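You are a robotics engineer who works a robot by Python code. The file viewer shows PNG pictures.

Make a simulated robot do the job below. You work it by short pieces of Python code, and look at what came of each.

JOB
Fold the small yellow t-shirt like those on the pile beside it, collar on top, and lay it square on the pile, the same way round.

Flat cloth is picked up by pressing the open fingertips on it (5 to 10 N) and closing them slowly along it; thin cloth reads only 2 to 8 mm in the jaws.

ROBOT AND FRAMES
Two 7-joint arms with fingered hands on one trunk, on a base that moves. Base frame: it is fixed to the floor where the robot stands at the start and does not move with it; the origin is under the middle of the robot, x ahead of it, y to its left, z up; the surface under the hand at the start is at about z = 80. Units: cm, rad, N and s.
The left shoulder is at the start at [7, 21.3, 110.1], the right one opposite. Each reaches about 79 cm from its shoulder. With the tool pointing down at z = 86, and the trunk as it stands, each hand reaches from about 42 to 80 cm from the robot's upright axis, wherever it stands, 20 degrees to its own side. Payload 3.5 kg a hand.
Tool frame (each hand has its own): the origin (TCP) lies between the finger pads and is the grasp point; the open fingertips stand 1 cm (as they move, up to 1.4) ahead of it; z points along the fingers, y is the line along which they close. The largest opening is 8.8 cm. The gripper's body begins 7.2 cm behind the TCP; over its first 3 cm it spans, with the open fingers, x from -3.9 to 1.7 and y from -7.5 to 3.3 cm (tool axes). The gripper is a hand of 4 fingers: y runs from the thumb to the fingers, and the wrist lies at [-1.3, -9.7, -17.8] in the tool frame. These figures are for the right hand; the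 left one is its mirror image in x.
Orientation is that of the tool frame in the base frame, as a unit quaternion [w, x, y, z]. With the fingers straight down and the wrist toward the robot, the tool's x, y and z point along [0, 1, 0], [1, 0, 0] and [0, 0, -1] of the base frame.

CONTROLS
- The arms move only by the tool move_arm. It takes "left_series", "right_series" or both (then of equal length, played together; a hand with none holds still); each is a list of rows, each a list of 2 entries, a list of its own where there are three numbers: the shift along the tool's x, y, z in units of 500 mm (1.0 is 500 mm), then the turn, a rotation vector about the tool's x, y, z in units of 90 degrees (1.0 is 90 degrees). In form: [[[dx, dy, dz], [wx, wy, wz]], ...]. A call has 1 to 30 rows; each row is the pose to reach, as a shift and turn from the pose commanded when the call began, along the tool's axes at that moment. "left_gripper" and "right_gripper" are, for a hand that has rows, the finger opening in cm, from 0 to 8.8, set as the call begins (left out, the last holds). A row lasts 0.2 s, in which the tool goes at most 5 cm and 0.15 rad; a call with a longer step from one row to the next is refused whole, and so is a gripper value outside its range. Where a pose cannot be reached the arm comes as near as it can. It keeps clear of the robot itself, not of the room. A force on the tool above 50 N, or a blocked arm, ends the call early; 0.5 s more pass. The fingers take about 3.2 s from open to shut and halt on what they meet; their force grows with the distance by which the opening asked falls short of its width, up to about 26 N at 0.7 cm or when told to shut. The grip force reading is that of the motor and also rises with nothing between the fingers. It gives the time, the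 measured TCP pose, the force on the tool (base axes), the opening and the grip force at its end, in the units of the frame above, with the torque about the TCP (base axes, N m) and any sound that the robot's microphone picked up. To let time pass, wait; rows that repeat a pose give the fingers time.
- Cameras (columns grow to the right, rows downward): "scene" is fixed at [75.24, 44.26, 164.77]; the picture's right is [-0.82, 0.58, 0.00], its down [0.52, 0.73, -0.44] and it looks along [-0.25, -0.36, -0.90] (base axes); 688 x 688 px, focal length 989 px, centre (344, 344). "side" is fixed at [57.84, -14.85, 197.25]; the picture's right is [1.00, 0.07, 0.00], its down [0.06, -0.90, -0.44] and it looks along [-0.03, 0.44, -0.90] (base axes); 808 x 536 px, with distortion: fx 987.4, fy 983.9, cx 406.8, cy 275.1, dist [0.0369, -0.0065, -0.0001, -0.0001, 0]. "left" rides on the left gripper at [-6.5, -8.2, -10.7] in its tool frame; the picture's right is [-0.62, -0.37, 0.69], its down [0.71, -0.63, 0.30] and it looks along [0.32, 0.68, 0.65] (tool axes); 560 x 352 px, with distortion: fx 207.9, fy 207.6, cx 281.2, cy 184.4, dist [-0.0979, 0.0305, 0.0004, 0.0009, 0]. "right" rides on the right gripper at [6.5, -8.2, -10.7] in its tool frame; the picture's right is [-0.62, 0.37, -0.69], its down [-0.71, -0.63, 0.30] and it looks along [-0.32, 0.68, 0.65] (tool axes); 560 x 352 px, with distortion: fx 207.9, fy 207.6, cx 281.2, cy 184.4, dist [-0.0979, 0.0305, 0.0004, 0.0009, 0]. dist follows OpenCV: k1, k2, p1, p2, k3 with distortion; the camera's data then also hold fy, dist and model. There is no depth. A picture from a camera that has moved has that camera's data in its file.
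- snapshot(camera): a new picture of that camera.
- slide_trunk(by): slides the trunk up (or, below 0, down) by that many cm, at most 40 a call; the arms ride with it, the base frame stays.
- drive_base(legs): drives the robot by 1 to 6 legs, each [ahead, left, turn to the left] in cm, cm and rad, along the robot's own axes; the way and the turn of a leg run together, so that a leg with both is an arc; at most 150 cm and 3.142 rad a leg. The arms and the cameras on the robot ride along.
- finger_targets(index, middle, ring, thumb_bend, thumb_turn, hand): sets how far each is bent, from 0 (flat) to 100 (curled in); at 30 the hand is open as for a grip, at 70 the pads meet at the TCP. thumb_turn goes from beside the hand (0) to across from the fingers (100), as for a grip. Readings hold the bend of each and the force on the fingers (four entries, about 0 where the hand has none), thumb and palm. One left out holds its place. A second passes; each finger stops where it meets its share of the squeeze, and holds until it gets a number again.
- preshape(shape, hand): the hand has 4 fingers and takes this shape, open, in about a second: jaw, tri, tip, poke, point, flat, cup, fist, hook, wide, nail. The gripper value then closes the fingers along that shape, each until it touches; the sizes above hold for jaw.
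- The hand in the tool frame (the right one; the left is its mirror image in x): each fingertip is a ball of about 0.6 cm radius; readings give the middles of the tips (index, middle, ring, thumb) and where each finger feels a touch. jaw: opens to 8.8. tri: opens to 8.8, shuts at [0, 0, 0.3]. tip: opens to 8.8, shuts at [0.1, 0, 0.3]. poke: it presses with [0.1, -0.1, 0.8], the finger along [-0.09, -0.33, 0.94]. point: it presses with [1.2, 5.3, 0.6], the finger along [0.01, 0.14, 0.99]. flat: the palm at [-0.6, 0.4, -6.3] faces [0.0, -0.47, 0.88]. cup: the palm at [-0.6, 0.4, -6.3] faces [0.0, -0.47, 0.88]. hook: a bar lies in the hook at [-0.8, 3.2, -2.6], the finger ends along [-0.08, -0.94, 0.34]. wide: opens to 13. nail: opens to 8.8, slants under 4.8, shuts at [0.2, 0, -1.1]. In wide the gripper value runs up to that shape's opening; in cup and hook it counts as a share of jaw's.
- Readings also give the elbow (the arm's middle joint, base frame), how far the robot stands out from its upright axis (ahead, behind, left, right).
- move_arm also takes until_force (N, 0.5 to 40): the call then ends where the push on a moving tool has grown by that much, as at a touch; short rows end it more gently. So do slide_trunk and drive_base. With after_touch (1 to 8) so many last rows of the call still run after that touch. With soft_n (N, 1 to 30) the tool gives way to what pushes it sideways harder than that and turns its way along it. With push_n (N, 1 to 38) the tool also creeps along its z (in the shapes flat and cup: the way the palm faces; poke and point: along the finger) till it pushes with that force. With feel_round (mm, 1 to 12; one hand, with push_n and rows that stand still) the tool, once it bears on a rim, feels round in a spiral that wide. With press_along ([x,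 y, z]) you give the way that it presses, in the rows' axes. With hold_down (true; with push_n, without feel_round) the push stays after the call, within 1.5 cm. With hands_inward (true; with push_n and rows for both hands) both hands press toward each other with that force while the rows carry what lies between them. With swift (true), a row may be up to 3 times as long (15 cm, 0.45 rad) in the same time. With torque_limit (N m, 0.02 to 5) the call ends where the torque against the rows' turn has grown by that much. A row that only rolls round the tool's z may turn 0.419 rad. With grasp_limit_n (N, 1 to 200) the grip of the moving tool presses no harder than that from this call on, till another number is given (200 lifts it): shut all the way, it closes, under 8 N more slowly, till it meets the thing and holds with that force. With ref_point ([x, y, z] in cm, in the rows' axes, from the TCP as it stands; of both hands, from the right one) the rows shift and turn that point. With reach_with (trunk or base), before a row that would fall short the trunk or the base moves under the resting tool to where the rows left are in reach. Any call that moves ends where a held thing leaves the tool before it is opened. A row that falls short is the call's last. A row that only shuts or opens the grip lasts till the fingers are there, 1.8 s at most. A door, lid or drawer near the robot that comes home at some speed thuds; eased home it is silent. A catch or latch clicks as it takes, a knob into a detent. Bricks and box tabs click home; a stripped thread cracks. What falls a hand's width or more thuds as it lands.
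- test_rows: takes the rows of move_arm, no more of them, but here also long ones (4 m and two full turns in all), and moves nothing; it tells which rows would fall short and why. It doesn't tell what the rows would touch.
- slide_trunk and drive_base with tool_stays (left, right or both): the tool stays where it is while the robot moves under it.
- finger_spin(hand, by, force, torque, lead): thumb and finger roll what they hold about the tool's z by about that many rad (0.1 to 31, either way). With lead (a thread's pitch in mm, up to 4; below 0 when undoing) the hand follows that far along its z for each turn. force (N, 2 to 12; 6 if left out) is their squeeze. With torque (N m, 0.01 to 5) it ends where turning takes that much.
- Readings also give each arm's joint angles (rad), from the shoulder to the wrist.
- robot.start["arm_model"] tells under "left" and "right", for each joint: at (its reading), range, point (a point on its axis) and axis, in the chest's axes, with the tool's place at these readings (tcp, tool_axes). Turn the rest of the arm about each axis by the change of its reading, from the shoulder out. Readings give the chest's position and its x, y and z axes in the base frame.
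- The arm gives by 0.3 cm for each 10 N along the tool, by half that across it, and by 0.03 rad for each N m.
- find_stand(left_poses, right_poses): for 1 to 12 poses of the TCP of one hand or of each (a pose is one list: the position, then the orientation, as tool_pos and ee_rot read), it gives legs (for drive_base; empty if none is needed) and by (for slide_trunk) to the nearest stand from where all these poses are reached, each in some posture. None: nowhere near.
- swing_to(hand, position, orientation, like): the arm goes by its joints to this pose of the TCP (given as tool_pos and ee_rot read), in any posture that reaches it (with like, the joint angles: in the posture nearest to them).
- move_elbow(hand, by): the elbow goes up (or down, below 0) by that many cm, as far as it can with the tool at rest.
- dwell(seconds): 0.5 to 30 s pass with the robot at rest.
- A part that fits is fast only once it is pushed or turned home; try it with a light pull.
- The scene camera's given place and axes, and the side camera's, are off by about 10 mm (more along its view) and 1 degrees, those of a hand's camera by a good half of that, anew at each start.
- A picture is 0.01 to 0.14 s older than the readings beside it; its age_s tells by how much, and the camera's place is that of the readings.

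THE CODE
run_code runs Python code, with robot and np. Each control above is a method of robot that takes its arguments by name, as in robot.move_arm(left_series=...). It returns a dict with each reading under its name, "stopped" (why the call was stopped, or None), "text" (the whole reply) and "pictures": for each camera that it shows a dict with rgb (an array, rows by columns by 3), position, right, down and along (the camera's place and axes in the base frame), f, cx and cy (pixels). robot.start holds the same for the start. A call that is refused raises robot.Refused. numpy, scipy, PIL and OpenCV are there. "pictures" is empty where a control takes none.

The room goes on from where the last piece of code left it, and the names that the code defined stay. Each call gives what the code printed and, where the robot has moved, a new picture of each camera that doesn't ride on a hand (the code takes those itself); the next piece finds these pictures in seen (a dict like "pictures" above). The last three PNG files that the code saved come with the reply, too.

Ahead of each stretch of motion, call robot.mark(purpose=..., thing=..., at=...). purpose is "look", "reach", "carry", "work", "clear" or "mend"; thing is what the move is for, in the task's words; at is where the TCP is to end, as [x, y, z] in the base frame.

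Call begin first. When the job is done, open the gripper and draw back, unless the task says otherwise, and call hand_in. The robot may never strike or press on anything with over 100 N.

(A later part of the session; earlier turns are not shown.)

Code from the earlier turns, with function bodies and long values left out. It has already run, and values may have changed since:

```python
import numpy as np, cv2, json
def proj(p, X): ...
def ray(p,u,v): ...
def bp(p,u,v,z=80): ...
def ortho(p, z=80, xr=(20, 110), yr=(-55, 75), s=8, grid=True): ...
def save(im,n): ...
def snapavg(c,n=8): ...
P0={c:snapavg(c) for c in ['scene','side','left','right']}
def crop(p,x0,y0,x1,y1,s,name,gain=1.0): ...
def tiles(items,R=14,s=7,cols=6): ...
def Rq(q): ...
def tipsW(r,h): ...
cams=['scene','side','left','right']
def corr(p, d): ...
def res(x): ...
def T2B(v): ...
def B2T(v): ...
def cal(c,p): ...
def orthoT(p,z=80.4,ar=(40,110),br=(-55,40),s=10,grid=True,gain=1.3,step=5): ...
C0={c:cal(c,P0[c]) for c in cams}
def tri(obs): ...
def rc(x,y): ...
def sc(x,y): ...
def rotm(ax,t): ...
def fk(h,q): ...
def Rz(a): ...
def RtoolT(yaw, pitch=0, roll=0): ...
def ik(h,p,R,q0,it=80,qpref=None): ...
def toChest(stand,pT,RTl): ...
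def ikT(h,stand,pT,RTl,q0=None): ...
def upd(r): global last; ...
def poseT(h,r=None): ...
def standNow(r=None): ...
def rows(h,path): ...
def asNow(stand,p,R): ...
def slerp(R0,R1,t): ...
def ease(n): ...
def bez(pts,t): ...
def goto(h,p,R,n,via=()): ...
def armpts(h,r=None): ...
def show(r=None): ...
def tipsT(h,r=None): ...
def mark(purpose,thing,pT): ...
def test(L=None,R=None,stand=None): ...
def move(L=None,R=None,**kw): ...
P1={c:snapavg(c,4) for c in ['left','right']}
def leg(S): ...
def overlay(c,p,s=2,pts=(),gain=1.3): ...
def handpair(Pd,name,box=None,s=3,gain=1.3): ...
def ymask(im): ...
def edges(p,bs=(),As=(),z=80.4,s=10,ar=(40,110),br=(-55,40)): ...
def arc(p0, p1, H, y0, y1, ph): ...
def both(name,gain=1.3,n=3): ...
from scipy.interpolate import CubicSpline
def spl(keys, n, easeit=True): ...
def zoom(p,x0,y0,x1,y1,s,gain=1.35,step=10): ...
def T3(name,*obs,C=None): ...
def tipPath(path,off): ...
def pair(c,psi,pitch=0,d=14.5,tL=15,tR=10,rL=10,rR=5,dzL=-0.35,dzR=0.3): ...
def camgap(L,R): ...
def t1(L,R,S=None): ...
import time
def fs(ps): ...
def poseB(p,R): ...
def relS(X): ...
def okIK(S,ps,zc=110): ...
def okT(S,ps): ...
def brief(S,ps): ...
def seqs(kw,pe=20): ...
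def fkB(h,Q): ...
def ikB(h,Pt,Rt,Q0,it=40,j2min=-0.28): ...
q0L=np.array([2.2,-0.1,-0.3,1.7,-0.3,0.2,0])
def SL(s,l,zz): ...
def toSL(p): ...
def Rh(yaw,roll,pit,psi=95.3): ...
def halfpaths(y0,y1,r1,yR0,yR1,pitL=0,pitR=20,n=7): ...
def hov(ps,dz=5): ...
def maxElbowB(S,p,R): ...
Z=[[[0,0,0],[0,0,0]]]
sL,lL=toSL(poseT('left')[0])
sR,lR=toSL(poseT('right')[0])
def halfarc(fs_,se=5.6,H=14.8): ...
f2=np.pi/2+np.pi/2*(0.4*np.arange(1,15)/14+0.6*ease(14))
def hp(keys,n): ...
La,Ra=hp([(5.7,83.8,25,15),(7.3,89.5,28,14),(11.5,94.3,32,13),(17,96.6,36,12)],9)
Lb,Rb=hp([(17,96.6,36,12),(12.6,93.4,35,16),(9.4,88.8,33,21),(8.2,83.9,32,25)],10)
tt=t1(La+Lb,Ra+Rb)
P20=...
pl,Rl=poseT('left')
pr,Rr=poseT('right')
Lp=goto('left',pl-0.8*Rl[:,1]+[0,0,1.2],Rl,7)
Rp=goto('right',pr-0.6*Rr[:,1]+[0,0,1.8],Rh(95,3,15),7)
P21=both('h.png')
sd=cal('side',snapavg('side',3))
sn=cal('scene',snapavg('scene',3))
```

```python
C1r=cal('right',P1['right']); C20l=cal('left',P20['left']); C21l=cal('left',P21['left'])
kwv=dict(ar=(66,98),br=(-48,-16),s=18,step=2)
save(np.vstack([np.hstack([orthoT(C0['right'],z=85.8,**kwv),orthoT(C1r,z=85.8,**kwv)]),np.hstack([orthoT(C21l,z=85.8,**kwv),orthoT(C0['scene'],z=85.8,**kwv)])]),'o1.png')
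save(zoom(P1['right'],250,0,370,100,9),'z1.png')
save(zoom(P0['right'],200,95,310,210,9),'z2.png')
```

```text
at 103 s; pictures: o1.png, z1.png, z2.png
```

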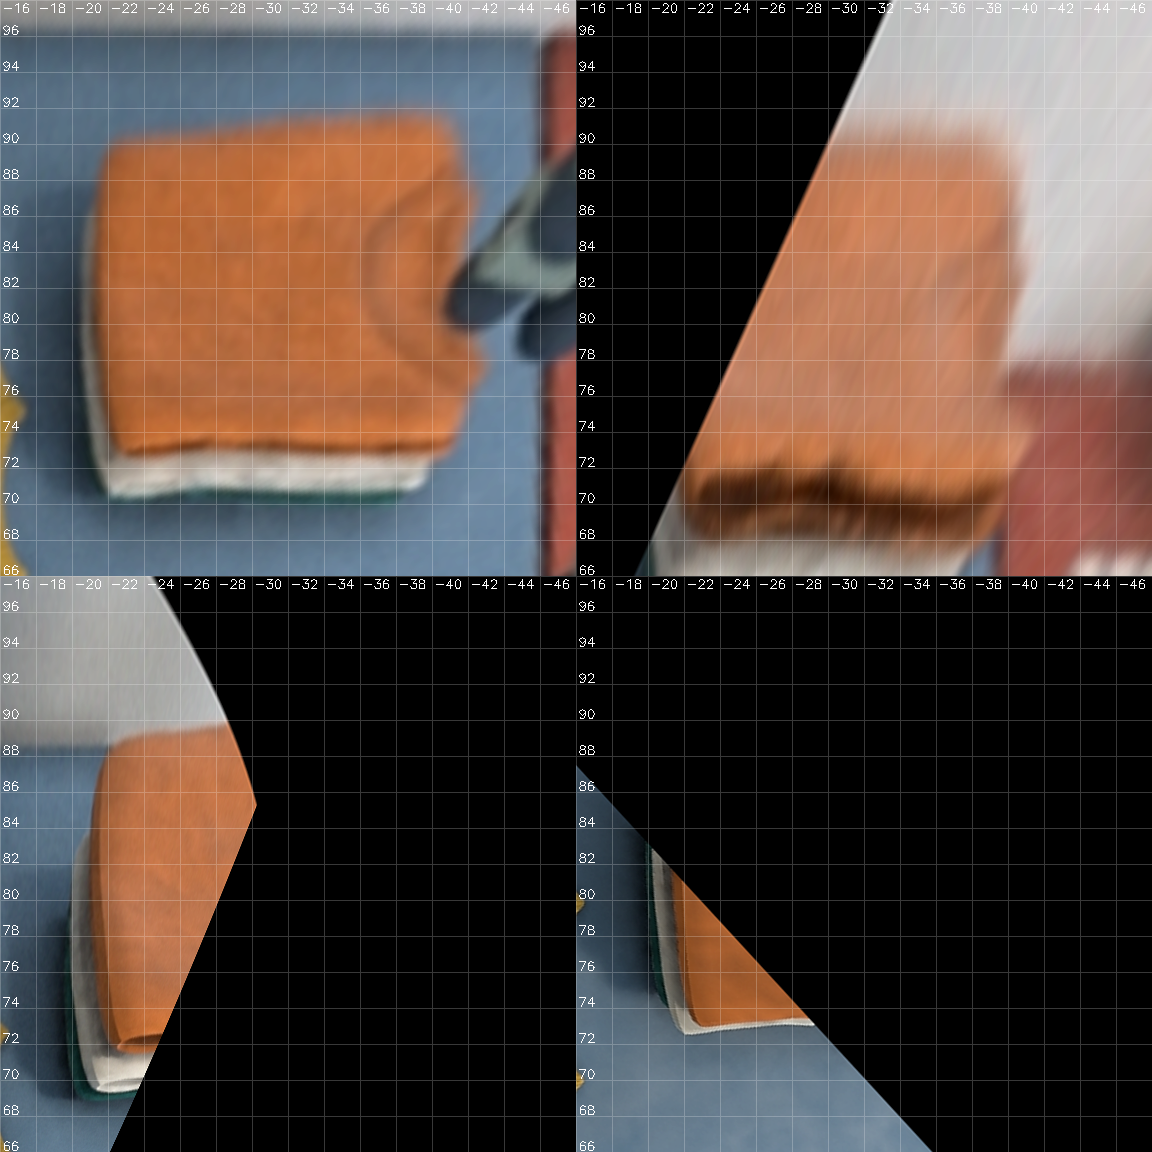

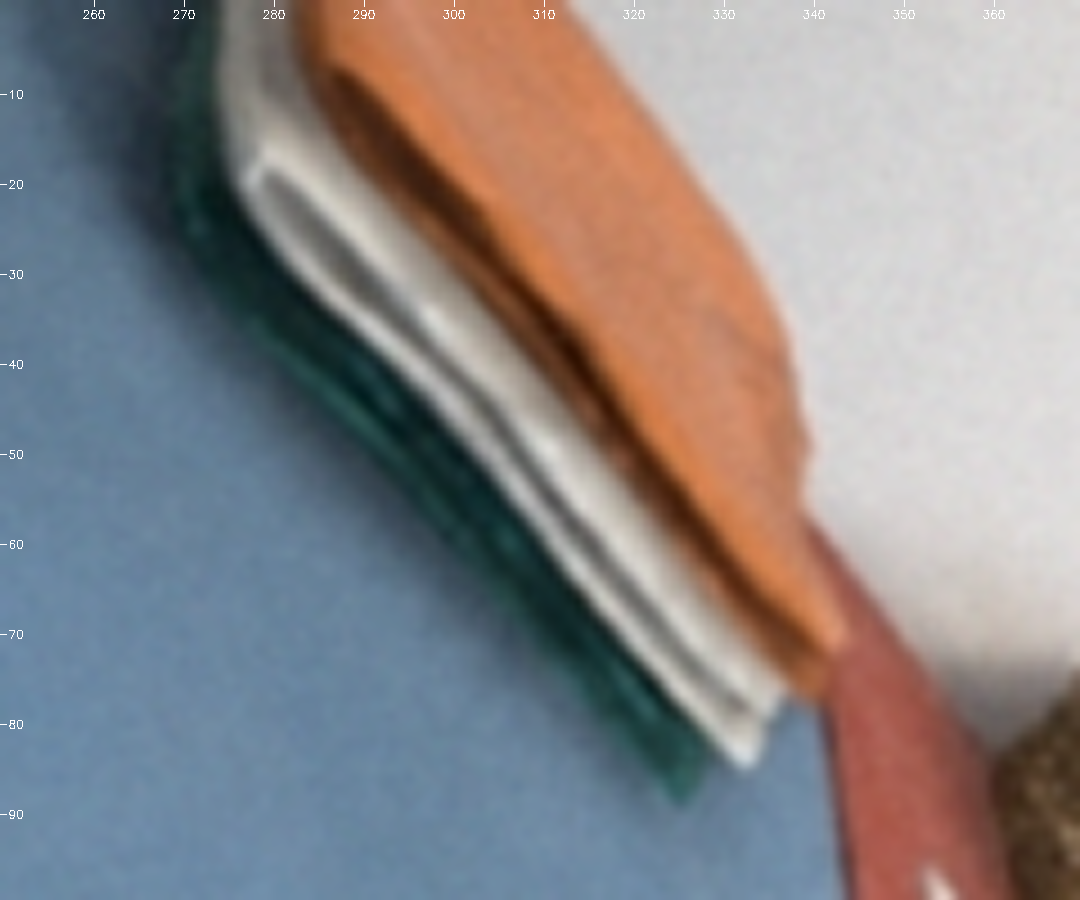

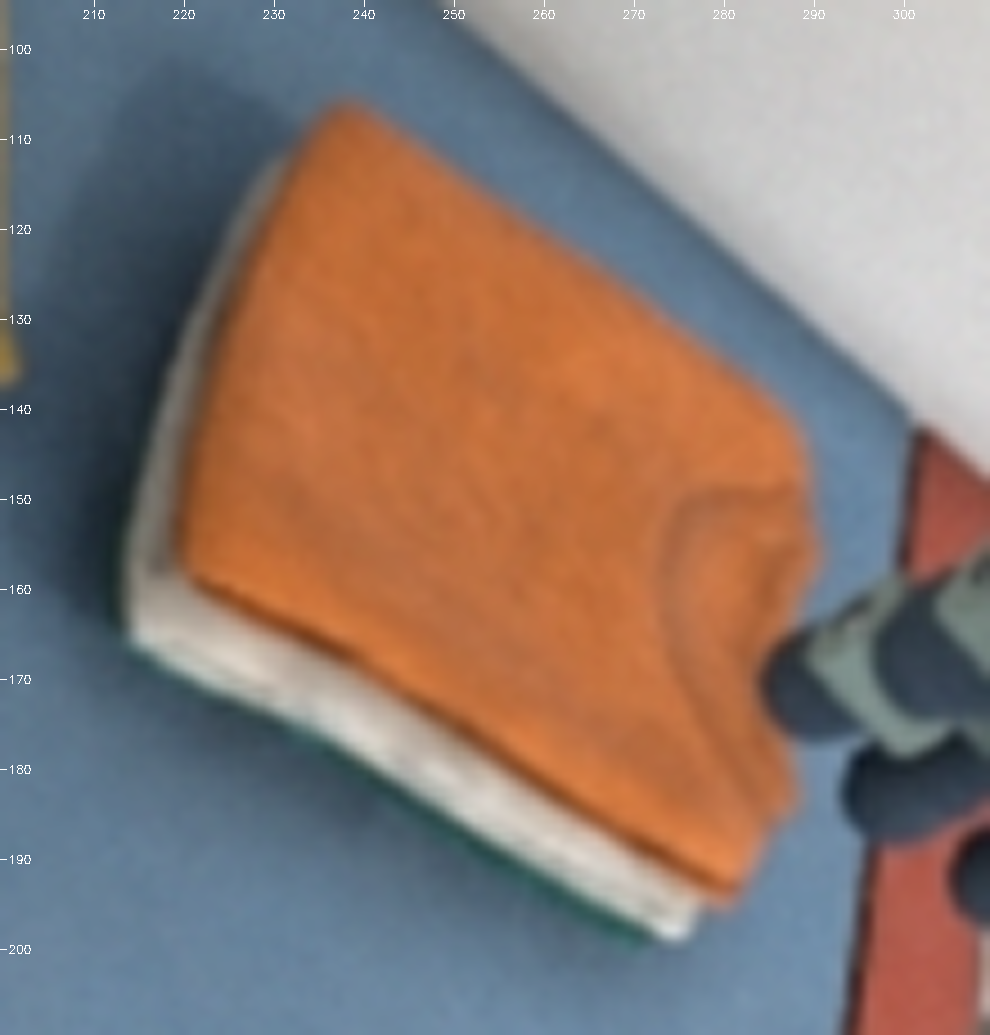

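```python
import itertools
PS=-88.5
def laypath(ps0,pe,kw,d=14.5):
    return [pair((82.2,-41,108.5),PS,ps0,d,**kw),pair((82.1,-36,100),PS,ps0*0.7+pe*0.3,d,**kw),pair((81.9,-28.5,93.5),PS,ps0*0.3+pe*0.7,d,**kw),pair((81.8,-22.3,88.8),PS,pe,d,**kw)]
stands=[(a0,b0,hd,zc) for a0 in (32,35,38,41) for b0 in range(-26,5,3) for hd in range(-45,11,5) for zc in (110,118)]
SA=np.array(stands,float); RC=np.array([Rz(np.radians(h)) for h in SA[:,2]]); OC=np.c_[SA[:,:2],SA[:,3]]+RC@np.array([.5,0,0])
q0R=q0L*[1,1,-1,1,-1,1,-1]
def errs(h,poses):
    Q=np.tile(q0L if h=='left' else q0R,(len(SA),1)); E=[]
    for p,R in poses:
        Q,e,pts=ikB(h,np.einsum('nji,nj->ni',RC,p-OC),RC.transpose(0,2,1)@R,Q,it=25,j2min=-0.3); E.append(e)
    return np.array(E)
t0=time.time(); EL={};ER={}
for ps0,pe in ((30,0),(30,20),(10,10)):
    for t_,r_ in ((0,0),(10,5),(20,5)): EL[ps0,pe,t_,r_]=errs('left',[x[0] for x in laypath(ps0,pe,dict(tL=t_,rL=r_))])
    for t_,r_ in ((20,10),(30,20),(45,20)): ER[ps0,pe,t_,r_]=errs('right',[x[1] for x in laypath(ps0,pe,dict(tR=t_,rR=r_))])
for kl in EL:
    for kr in ER:
        if kl[:2]==kr[:2]:
            e=np.maximum(EL[kl].max(0),ER[kr].max(0)); i=np.argsort(e)
            print(kl,kr[2:],'n ok',(e<0.3).sum(),'best',round(e[i[0]],1),[stands[j] for j in i[:3]])
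print(time.time()-t0)
```

```text
(30, 0, 0, 0) (20, 10) n ok 166 best 0.0 [(41, 1, -30, 110), (41, 1, -25, 110), (41, 4, -30, 110)]
(30, 0, 0, 0) (30, 20) n ok 217 best 0.0 [(41, 4, -40, 118), (41, 1, -30, 110), (41, 4, -45, 118)]
(30, 0, 0, 0) (45, 20) n ok 312 best 0.0 [(32, -11, -30, 118), (38, -5, -35, 118), (41, -2, -30, 110)]
(30, 0, 10, 5) (20, 10) n ok 109 best 0.0 [(38, -2, -30, 110), (41, 4, -40, 118), (41, 1, -35, 110)]
(30, 0, 10, 5) (30, 20) n ok 172 best 0.0 [(41, 4, -40, 118), (41, 1, -45, 118), (41, 4, -45, 110)]
(30, 0, 10, 5) (45, 20) n ok 268 best 0.0 [(41, -2, -45, 118), (38, -5, -35, 118), (41, -8, -30, 110)]
(30, 0, 20, 5) (20, 10) n ok 84 best 0.0 [(41, 4, -40, 118), (41, 1, -35, 118), (41, -5, -30, 110)]
(30, 0, 20, 5) (30, 20) n ok 144 best 0.0 [(41, 1, -45, 118), (38, -2, -40, 110), (41, 4, -40, 118)]
(30, 0, 20, 5) (45, 20) n ok 234 best 0.0 [(41, -8, -30, 110), (41, -2, -45, 118), (38, -2, -45, 110)]
(30, 20, 0, 0) (20, 10) n ok 0 best 1.0 [(41, 4, -20, 110), (38, 4, -20, 110), (38, 1, -15, 110)]
(30, 20, 0, 0) (30, 20) n ok 7 best 0.0 [(38, 4, -30, 110), (38, 4, -25, 110), (32, 4, -35, 110)]
(30, 20, 0, 0) (45, 20) n ok 93 best 0.0 [(41, 4, -40, 110), (41, 4, -35, 110), (35, 4, -45, 118)]
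(30, 20, 10, 5) (20, 10) n ok 0 best 1.7 [(41, 4, -20, 110), (41, 1, -15, 110), (38, 4, -25, 110)]
(30, 20, 10, 5) (30, 20) n ok 3 best 0.0 [(38, 4, -30, 110), (35, 4, -35, 110), (41, 4, -25, 110)]
(30, 20, 10, 5) (45, 20) n ok 66 best 0.0 [(41, 4, -45, 110), (35, 4, -45, 118), (38, 4, -45, 118)]
(30, 20, 20, 5) (20, 10) n ok 0 best 2.0 [(41, 4, -25, 110), (38, 1, -20, 110), (41, 1, -20, 110)]
(30, 20, 20, 5) (30, 20) n ok 0 best 0.5 [(38, 4, -35, 110), (41, 4, -30, 110), (41, 4, -25, 110)]
(30, 20, 20, 5) (45, 20) n ok 52 best 0.0 [(41, 4, -40, 118), (41, 4, -45, 118), (41, 4, -45, 110)]
(10, 10, 0, 0) (20, 10) n ok 5 best 0.0 [(41, 4, -35, 110), (38, 4, -35, 110), (41, 4, -30, 110)]
(10, 10, 0, 0) (30, 20) n ok 55 best 0.0 [(41, 4, -45, 118), (41, 1, -40, 110), (38, 4, -45, 118)]
(10, 10, 0, 0) (45, 20) n ok 147 best 0.0 [(38, -2, -40, 118), (41, -2, -45, 118), (35, -2, -45, 118)]
(10, 10, 10, 5) (20, 10) n ok 1 best 0.0 [(41, 4, -35, 110), (41, 1, -30, 110), (41, 4, -30, 118)]
(10, 10, 10, 5) (30, 20) n ok 30 best 0.0 [(41, 4, -45, 118), (41, 4, -45, 110), (41, 1, -40, 110)]
(10, 10, 10, 5) (45, 20) n ok 107 best 0.0 [(38, -2, -40, 118), (41, -2, -45, 118), (38, 1, -45, 118)]
(10, 10, 20, 5) (20, 10) n ok 0 best 0.8 [(41, 4, -40, 110), (41, -2, -25, 110), (41, 1, -30, 110)]
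(10, 10, 20, 5) (30, 20) n ok 19 best 0.0 [(41, 4, -45, 118), (41, 4, -45, 110), (41, 1, -40, 110)]
(10, 10, 20, 5) (45, 20) n ok 80 best 0.0 [(38, -2, -45, 118), (41, -2, -45, 110), (41, -2, -45, 118)]
5.250133514404297
at 103 s; pictures: none, as the robot has not moved
```

```python
kwP=dict(tL=22,tR=16,rL=9,rR=6); kwE=dict(tL=14,tR=27,rL=6,rR=13)
eL=errs('left',[x[0] for x in laypath(30,0,kwE,14)]).max(0); eR=errs('right',[x[1] for x in laypath(30,0,kwE,14)]).max(0); ok=np.maximum(eL,eR)<0.3
for a0 in (32,35,38):
    for hd in range(-45,-9,5):
        print(a0,hd,[s[1] for s,o in zip(stands,ok) if o and s[0]==a0 and s[2]==hd and s[3]==110],end=' ; ')
    print()
def mixkw(t): return {k:kwP[k]+(kwE[k]-kwP[k])*t for k in kwP}
def relpose(S,x): return tuple(asNow(S,*y) for y in x)
def full(S4):
    ps=[pair((73.7,2.3,87),93,-10,14,**kwP),pair((73.7,2.3,81.7),93,-15,14,**kwP),pair((74,-3,94),93,-5,14,**kwP),pair((74,-6,106),88,0,14,**kwP)]
    s=standNow(); M=Rz(np.radians(s[2])); o=np.array([s[0],s[1],0])
    ps+=[pair(o+M@[50,-3,109],s[2]+25,8,14,**mixkw(.2)),pair(o+M@[52,0,109],s[2],15,14,**mixkw(.5)),pair(o+M@[54,0,109],s[2]-30,22,14,**mixkw(.8))]
    ps+=[relpose(S4,x) for x in laypath(30,0,kwE,14)]+[relpose(S4,pair((81.8,-18,90),PS,0,14,**kwE)),relpose(S4,pair((81.8,-17,96),PS,0,16,**kwE))]
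    return ps
for S4 in [(35,-8,-30),(35,-5,-35),(37,-6,-30),(38,-4,-35),(38,-8,-25),(38,-1,-35)]: print(S4,brief(None,full(S4)))
fl=C1r
print('floor seen under table',[B2T(bp(fl,*uv,z=0)).round(0)[:2].tolist() for uv in [(0,25),(0,60),(0,100),(80,72),(160,115),(250,168)]], [B2T(bp(fl,*uv,z=25)).round(0)[:2].tolist() for uv in [(0,25),(0,60),(0,100)]])
```

```text
32 -45 [1, 4] ; 32 -40 [1] ; 32 -35 [-2, 1] ; 32 -30 [-5, -2] ; 32 -25 [-8, -5] ; 32 -20 [-11] ; 32 -15 [] ; 32 -10 [] ; 
35 -45 [1, 4] ; 35 -40 [-2, 1, 4] ; 35 -35 [-5, -2, 1, 4] ; 35 -30 [-5, -2, 1] ; 35 -25 [-8, -5, -2] ; 35 -20 [-11, -5] ; 35 -15 [-11, -8] ; 35 -10 [-14, -11] ; 
38 -45 [1, 4] ; 38 -40 [-2, 1, 4] ; 38 -35 [-5, -2, 1, 4] ; 38 -30 [-5, -2, 1, 4] ; 38 -25 [-8, -5, -2, 1] ; 38 -20 [-11, -8, -5, -2] ; 38 -15 [-11, -8, -5] ; 38 -10 [-14, -11, -8] ; 
(35, -8, -30) left rows 4: the arm would meet the robot's body 7.1 | right rows 12, 13: the arm would meet the robot's body 4.2
(35, -5, -35) left rows 4: the arm would meet the robot's body 7.1 | right rows 12, 13: the arm would meet the robot's body 3.2
(37, -6, -30) left rows 4: the arm would meet the robot's body 7.1 | right rows 12, 13: the arm would meet the robot's body 2.9
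(38, -4, -35) left rows 4: the arm would meet the robot's body 7.1 | right rows 12, 13: the arm would meet the robot's body 2.2
(38, -8, -25) left rows 4: the arm would meet the robot's body 7.1 | right rows 12, 13: the arm would meet the robot's body 3.1
(38, -1, -35) left rows 4: the arm would meet the robot's body 7.1
floor seen under table [[103.0, 37.0], [90.0, 32.0], [76.0, 25.0], [102.0, 17.0], [102.0, -16.0], [99.0, -74.0]] [[84.0, 24.0], [74.0, 20.0], [64.0, 15.0]]
at 103 s; pictures: scene, side
```

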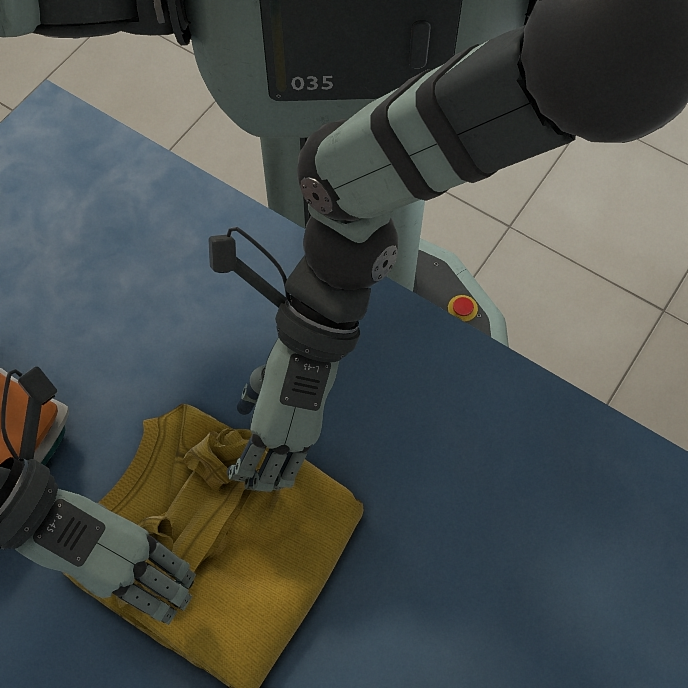

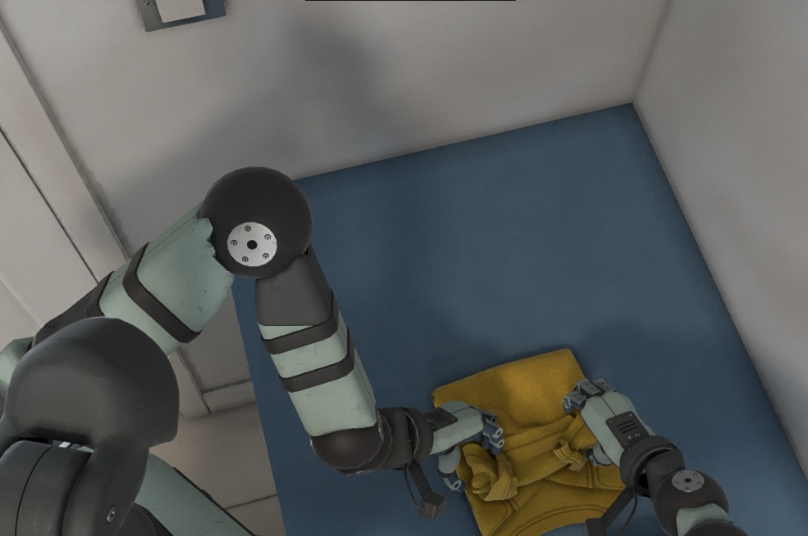

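```python
def lay2(ps0,kw=kwE):
    return [pair((82.2,-44,112),PS,ps0,14,**kw),pair((82.2,-44,106),PS,ps0,14,**kw),pair((82.1,-38,100),PS,ps0*0.8,14,**kw),pair((81.9,-29.5,93.5),PS,ps0*0.3,14,**kw),pair((81.8,-22.3,88.8),PS,0,14,**kw),pair((81.8,-19,89),PS,-5,14,**kw),pair((81.8,-19,96),PS,0,16,**kw)]
def full(S4,ps0=35):
    ps=[pair((73.7,2.3,87),93,-10,14,**kwP),pair((73.7,2.3,81.7),93,-15,14,**kwP),pair((73.8,1,92),93,-8,14,**kwP),pair((74,2,103),88,0,14,**kwP),pair((74.5,4,108),72,5,14,**mixkw(.1))]
    s=standNow(); M=Rz(np.radians(s[2])); o=np.array([s[0],s[1],0])
    ps+=[pair(o+M@[53,-2,111],s[2],15,14,**mixkw(.5)),pair(o+M@[56,-5,112],s[2]-30,26,14,**mixkw(.8))]
    return ps+[relpose(S4,x) for x in lay2(ps0)]
for S4 in [(38,-1,-35),(38,-3,-35),(39,-2,-35),(39,0,-40),(39,-4,-30),(38,-1,-40),(39.5,-2,-38)]: print(S4,brief(None,full(S4)),'//',brief(None,full(S4,45)))
```

```text
(38, -1, -35) OK // OK
(38, -3, -35) OK // right rows 10: the arm would meet the robot's body 0.8
(39, -2, -35) OK // OK
(39, 0, -40) OK // OK
(39, -4, -30) OK // OK
(38, -1, -40) OK // OK
(39.5, -2, -38) OK // OK
at 103 s; pictures: scene, side
```

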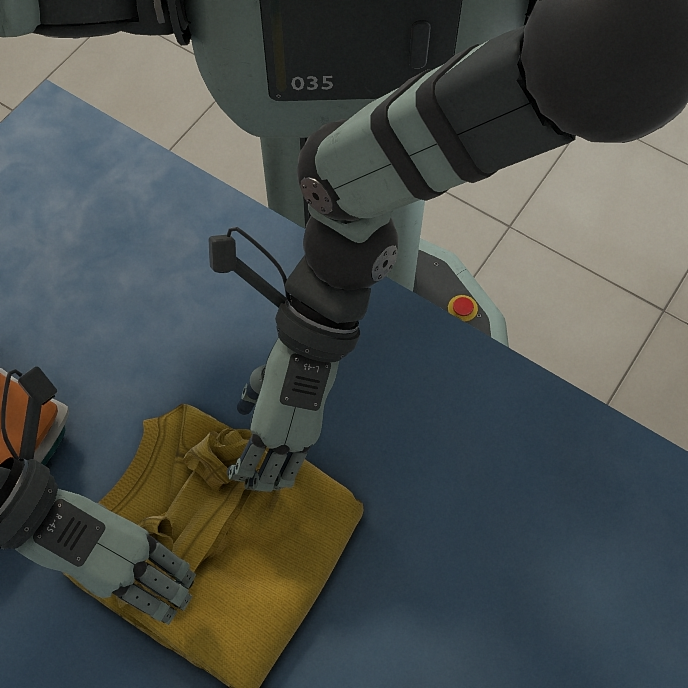

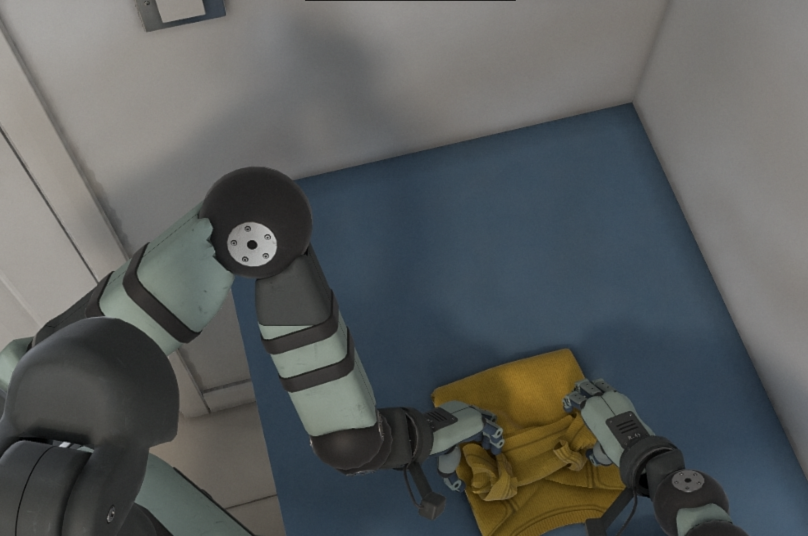

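```python
Lg,Rg=pair((73.7,2.3,83.8),93,-15,14,**kwP)
pl=poseT('left')[0]; pr=poseT('right')[0]
Lp=goto('left',*Lg,14,via=[pl+[0,0,5],Lg[0]+[0,-1,5]]); Rp=goto('right',*Rg,14,via=[pr+[0,0,4],Rg[0]+[0,-1,5]])
tt=t1(Lp,Rp); print(tt)
mark('reach','folded edge of the yellow t-shirt',Rg[0]-[0,0,2])
if tt.startswith('every'):
    move(Lp,Rp,left_gripper=3.7,right_gripper=3.7); show(); print(tipsT('left').round(1)); print(tipsT('right').round(1))
    P22={c:snapavg(c,5) for c in cams}; C22={c:cal(c,P22[c]) for c in cams}
    save(np.vstack([zoom(P22['left'],200,0,560,352,2,step=20),zoom(P22['right'],0,0,360,352,2,step=20)]),'h.png')
    kwv=dict(ar=(58,90),br=(-22,10),s=18,step=2)
    save(np.vstack([np.hstack([orthoT(C22['side'],z=81.2,**kwv),orthoT(C22['scene'],z=81.2,**kwv)]),np.hstack([orthoT(C22['left'],z=80.9,**kwv),orthoT(C22['right'],z=81.5,**kwv)])]),'o1.png')
```

```text
every row is in reach
t 106.8 stopped None stand [ 31.  -20.3  35.9 110.1]
left p [66.67  1.92 83.57] y [ 0.33  0.91 -0.23] z [ 0.16 -0.3  -0.94] F [-0.6 -0.5 -0.1] w 3.72 gf 0.2 ff [0.1, 0.1, 0.0, 0.0, 0.1, 0.0]
   tips [[-0.47, 2.54, 0.34], [0.92, 2.51, 0.27], [2.31, 2.43, 0.07], [0.0, -2.54, 0.14]] q [2.15, -0.15, 0.94, 1.99, 0.99, 0.12, 1.19] elbow [ 49.  10. 124.] j5 [ 58.  -4. 109.]
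right p [80.66  2.75 84.19] y [-0.32  0.92 -0.25] z [-0.09 -0.29 -0.95] F [-0.1  0.1  0. ] w 3.57 gf 0.0 ff [0.0, 0.1, 0.0, 0.0, 0.0, 0.0]
   tips [[0.53, 2.38, 0.27], [-0.92, 2.44, 0.4], [-2.24, 2.55, 0.1], [0.01, -2.53, 0.25]] q [2.02, 0.2, 0.48, 1.32, 0.12, -0.77, -1.24] elbow [ 74. -22. 121.] j5 [ 84.  -5. 108.]
[[68.   4.  82.8]
 [66.7  4.4 82.5]
 [65.3  4.7 82.4]
 [65.8 -0.4 84. ]]
[[79.4  4.7 83.4]
 [80.7  5.1 83. ]
 [82.   5.7 83.1]
 [81.4  0.4 84.6]]
at 107 s; pictures: scene, side, h.png, o1.png
```

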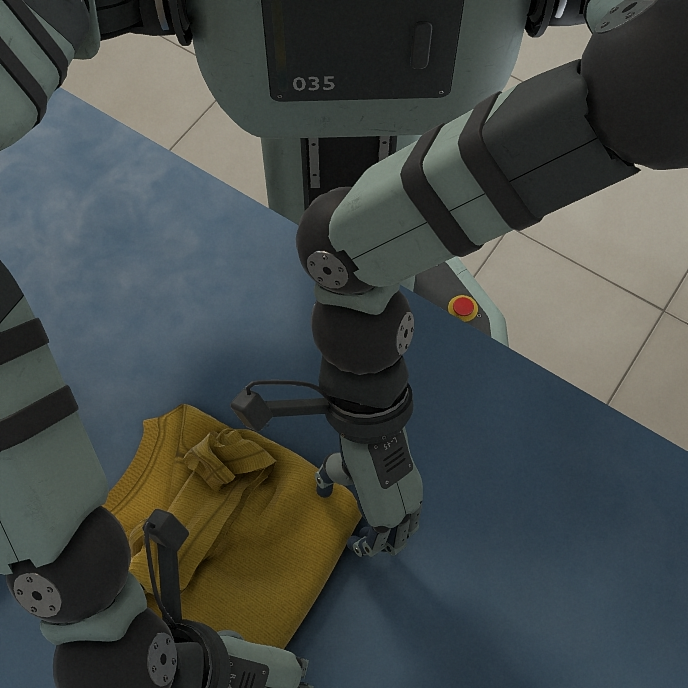

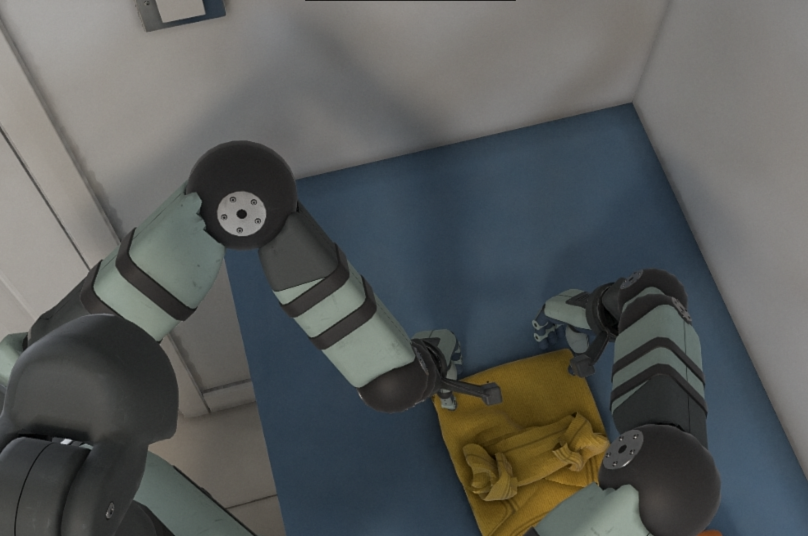

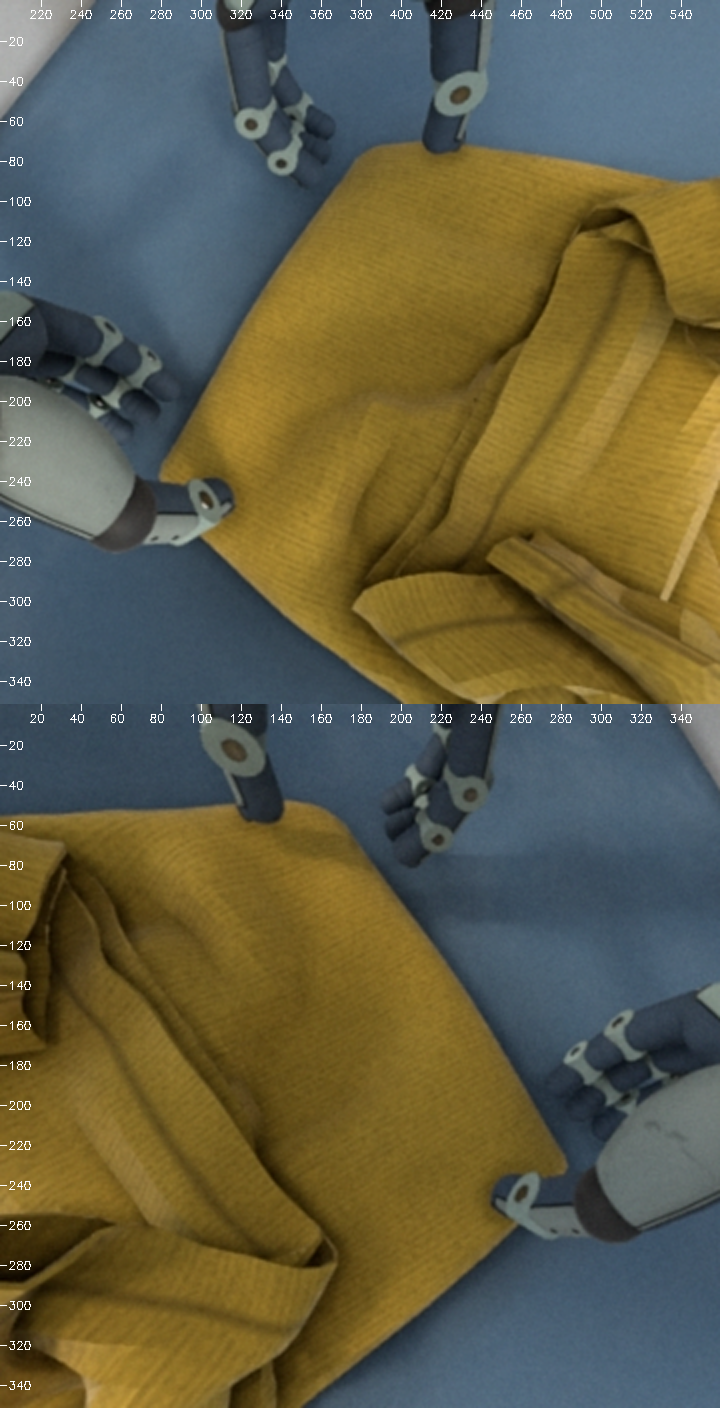

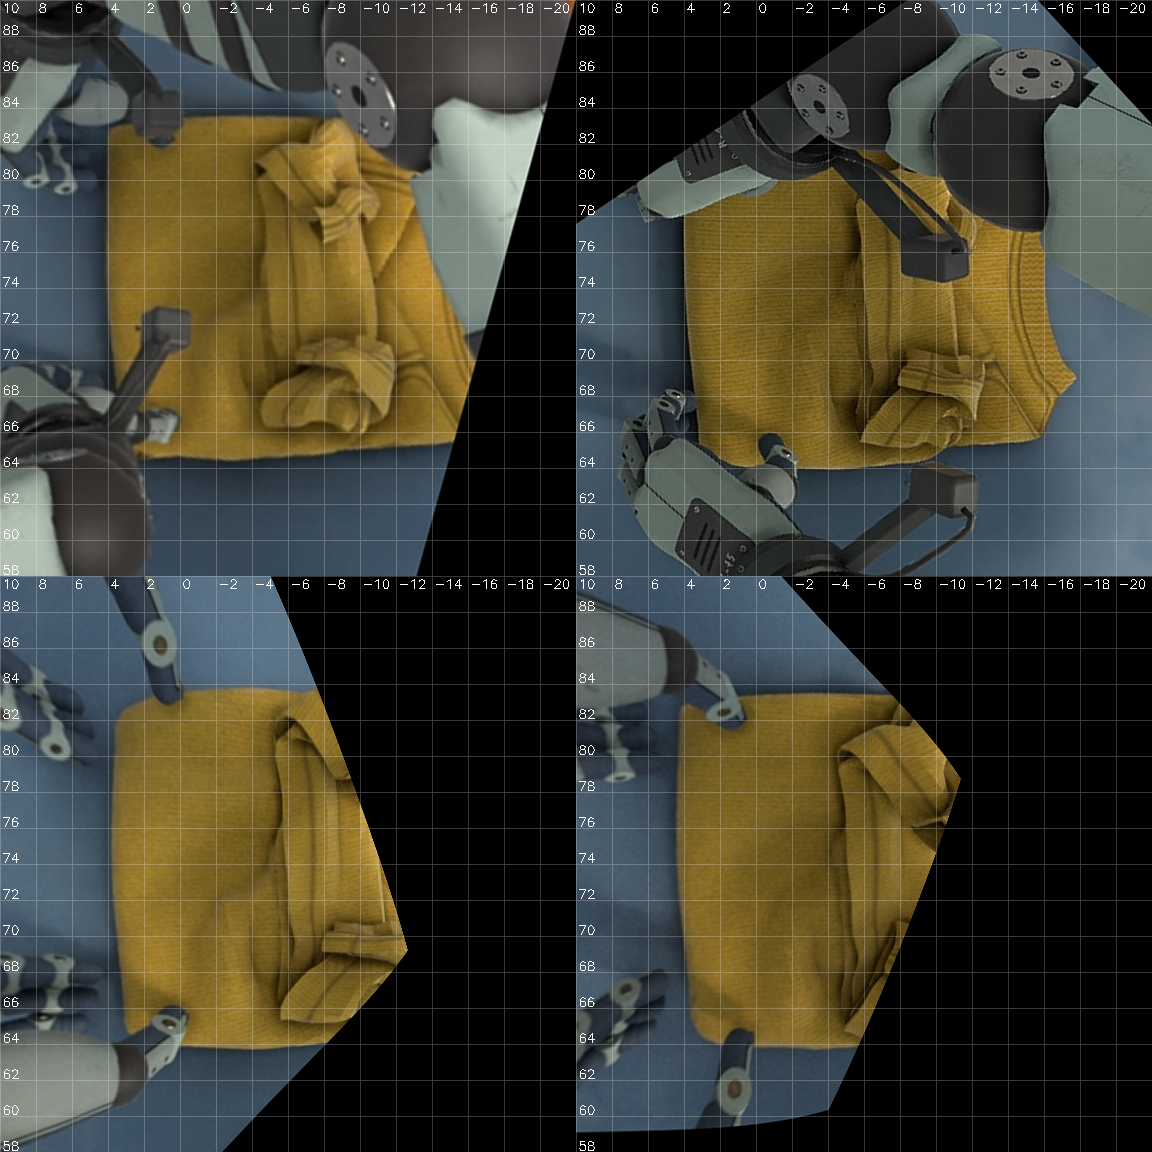

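```python
pl,Rl=poseT('left'); pr,Rr=poseT('right')
move(goto('left',[66.8,2.2,81.6],Rl,4),goto('right',[80.65,3.0,82.25],Rr,4))
upd(robot.move_arm(left_series=Z*5,right_series=Z*5,push_n=5,press_along=[0,0.24,0.97])); show(); print(tipsT('left').round(1)); print(tipsT('right').round(1))
P23={c:snapavg(c,5) for c in ['left','right']}
save(np.vstack([zoom(P23['left'],200,0,560,352,2,step=20),zoom(P23['right'],0,0,360,352,2,step=20)]),'h.png')
```

```text
t 109.4 stopped None stand [ 31.  -20.3  35.9 110.1]
left p [66.93  2.24 81.32] y [ 0.33  0.91 -0.23] z [ 0.16 -0.3  -0.94] F [-0.1  0.3  5. ] w 3.76 gf 0.1 ff [0.0, 0.0, 4.8, 0.1, 0.1, 0.0]
   tips [[-0.47, 2.54, 0.34], [0.92, 2.51, 0.27], [2.33, 2.36, -0.01], [0.0, -2.54, 0.14]] q [2.09, -0.18, 0.9, 1.95, 0.96, 0.17, 1.18] elbow [ 50.  10. 123.] j5 [ 58.  -3. 107.]
right p [80.55  3.01 81.75] y [-0.32  0.92 -0.24] z [-0.09 -0.28 -0.96] F [-0.6  0.1  4.3] w 3.69 gf 0.1 ff [0.1, 1.9, 2.1, 0.0, 0.0, 0.0]
   tips [[0.53, 2.38, 0.27], [-0.95, 2.35, 0.32], [-2.38, 2.41, -0.04], [0.01, -2.53, 0.25]] q [1.96, 0.19, 0.47, 1.28, 0.1, -0.74, -1.24] elbow [ 74. -21. 119.] j5 [ 84.  -5. 106.]
[[68.3  4.3 80.5]
 [67.   4.7 80.3]
 [65.6  5.  80.2]
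 [66.1 -0.1 81.8]]
[[79.3  5.  81. ]
 [80.7  5.3 80.7]
 [82.   5.9 80.8]
 [81.3  0.6 82.1]]
at 109 s; pictures: scene, side, h.png
```

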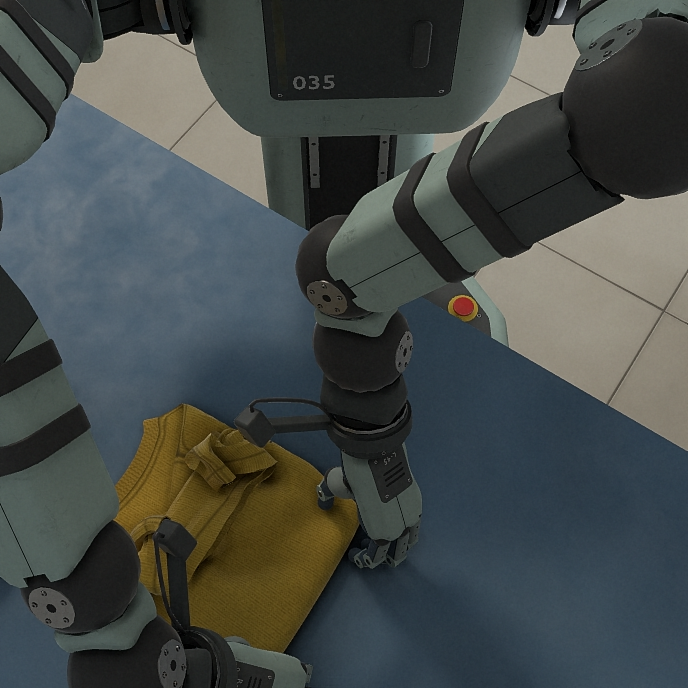

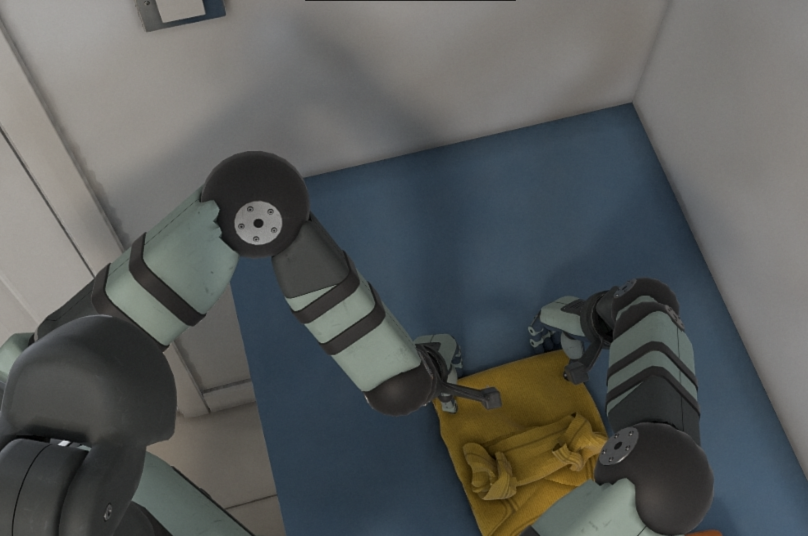

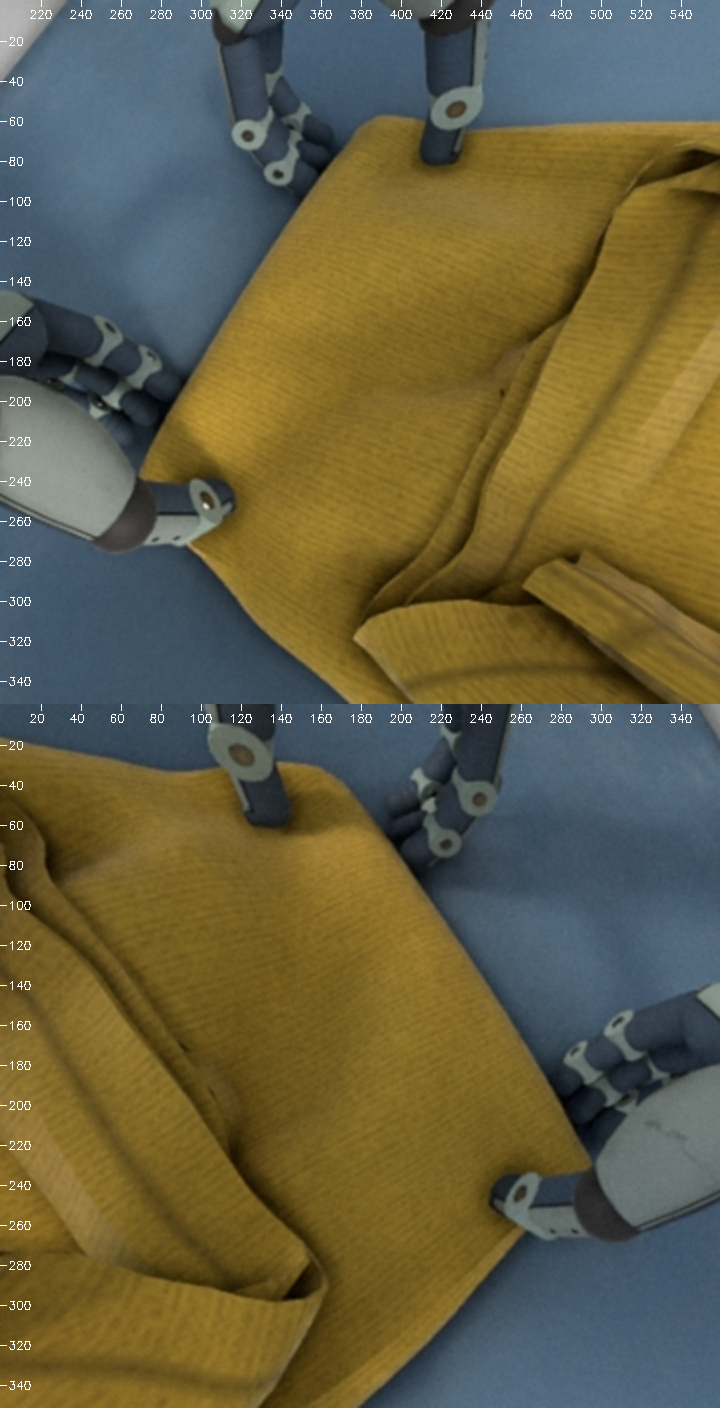

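```python
mark('work','yellow t-shirt: pinch the folded edge',[80.9,1.8,81.3])
ser=[[[0,-1.15*min(1,(i+1)/6.5)/50,0.72*min(1,(i+1)/6.5)/50],[0,0,0]] for i in range(10)]
upd(robot.move_arm(left_series=ser,right_series=ser,left_gripper=0,right_gripper=0,push_n=5,press_along=[0,0.24,0.97])); show(); print(tipsT('left').round(1)); print(tipsT('right').round(1))
P24={c:snapavg(c,5) for c in ['left','right']}
save(np.vstack([zoom(P24['left'],200,0,560,352,2,step=20),zoom(P24['right'],0,0,360,352,2,step=20)]),'h.png')
```

```text
t 111.9 stopped None stand [ 31.  -20.3  35.9 110.1]
left p [66.77  0.93 80.96] y [ 0.33  0.91 -0.23] z [ 0.17 -0.3  -0.94] F [0.9 0.6 5.1] w 0.0 gf 26.1 ff [0.0, 0.1, 0.0, 0.1, 0.1, 0.1]
   tips [[-0.63, 0.36, 0.41], [1.17, 0.28, 0.42], [2.25, -0.1, 0.11], [-0.16, -1.1, 0.38]] q [2.08, -0.21, 0.91, 1.96, 0.98, 0.17, 1.22] elbow [ 50.   9. 122.] j5 [ 58.  -5. 106.]
right p [80.8   1.7  81.36] y [-0.32  0.92 -0.25] z [-0.09 -0.29 -0.95] F [-1.5 -0.2  5.8] w 0.0 gf 25.7 ff [0.0, 0.1, 0.0, 0.0, 0.1, 0.0]
   tips [[0.61, 0.14, 0.41], [-0.89, 0.19, 0.37], [-2.32, -0.1, 0.14], [0.05, -1.45, 0.25]] q [1.97, 0.21, 0.45, 1.32, 0.09, -0.73, -1.26] elbow [ 75. -22. 119.] j5 [ 84.  -6. 106.]
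[[67.5  1.  80.7]
 [65.9  1.4 80.2]
 [64.7  1.4 80.3]
 [66.6 -0.2 80.9]]
[[80.1  1.5 81. ]
 [81.5  2.  80.8]
 [83.   2.2 80.8]
 [81.2  0.3 81.5]]
at 114 s; pictures: scene, side, h.png
```

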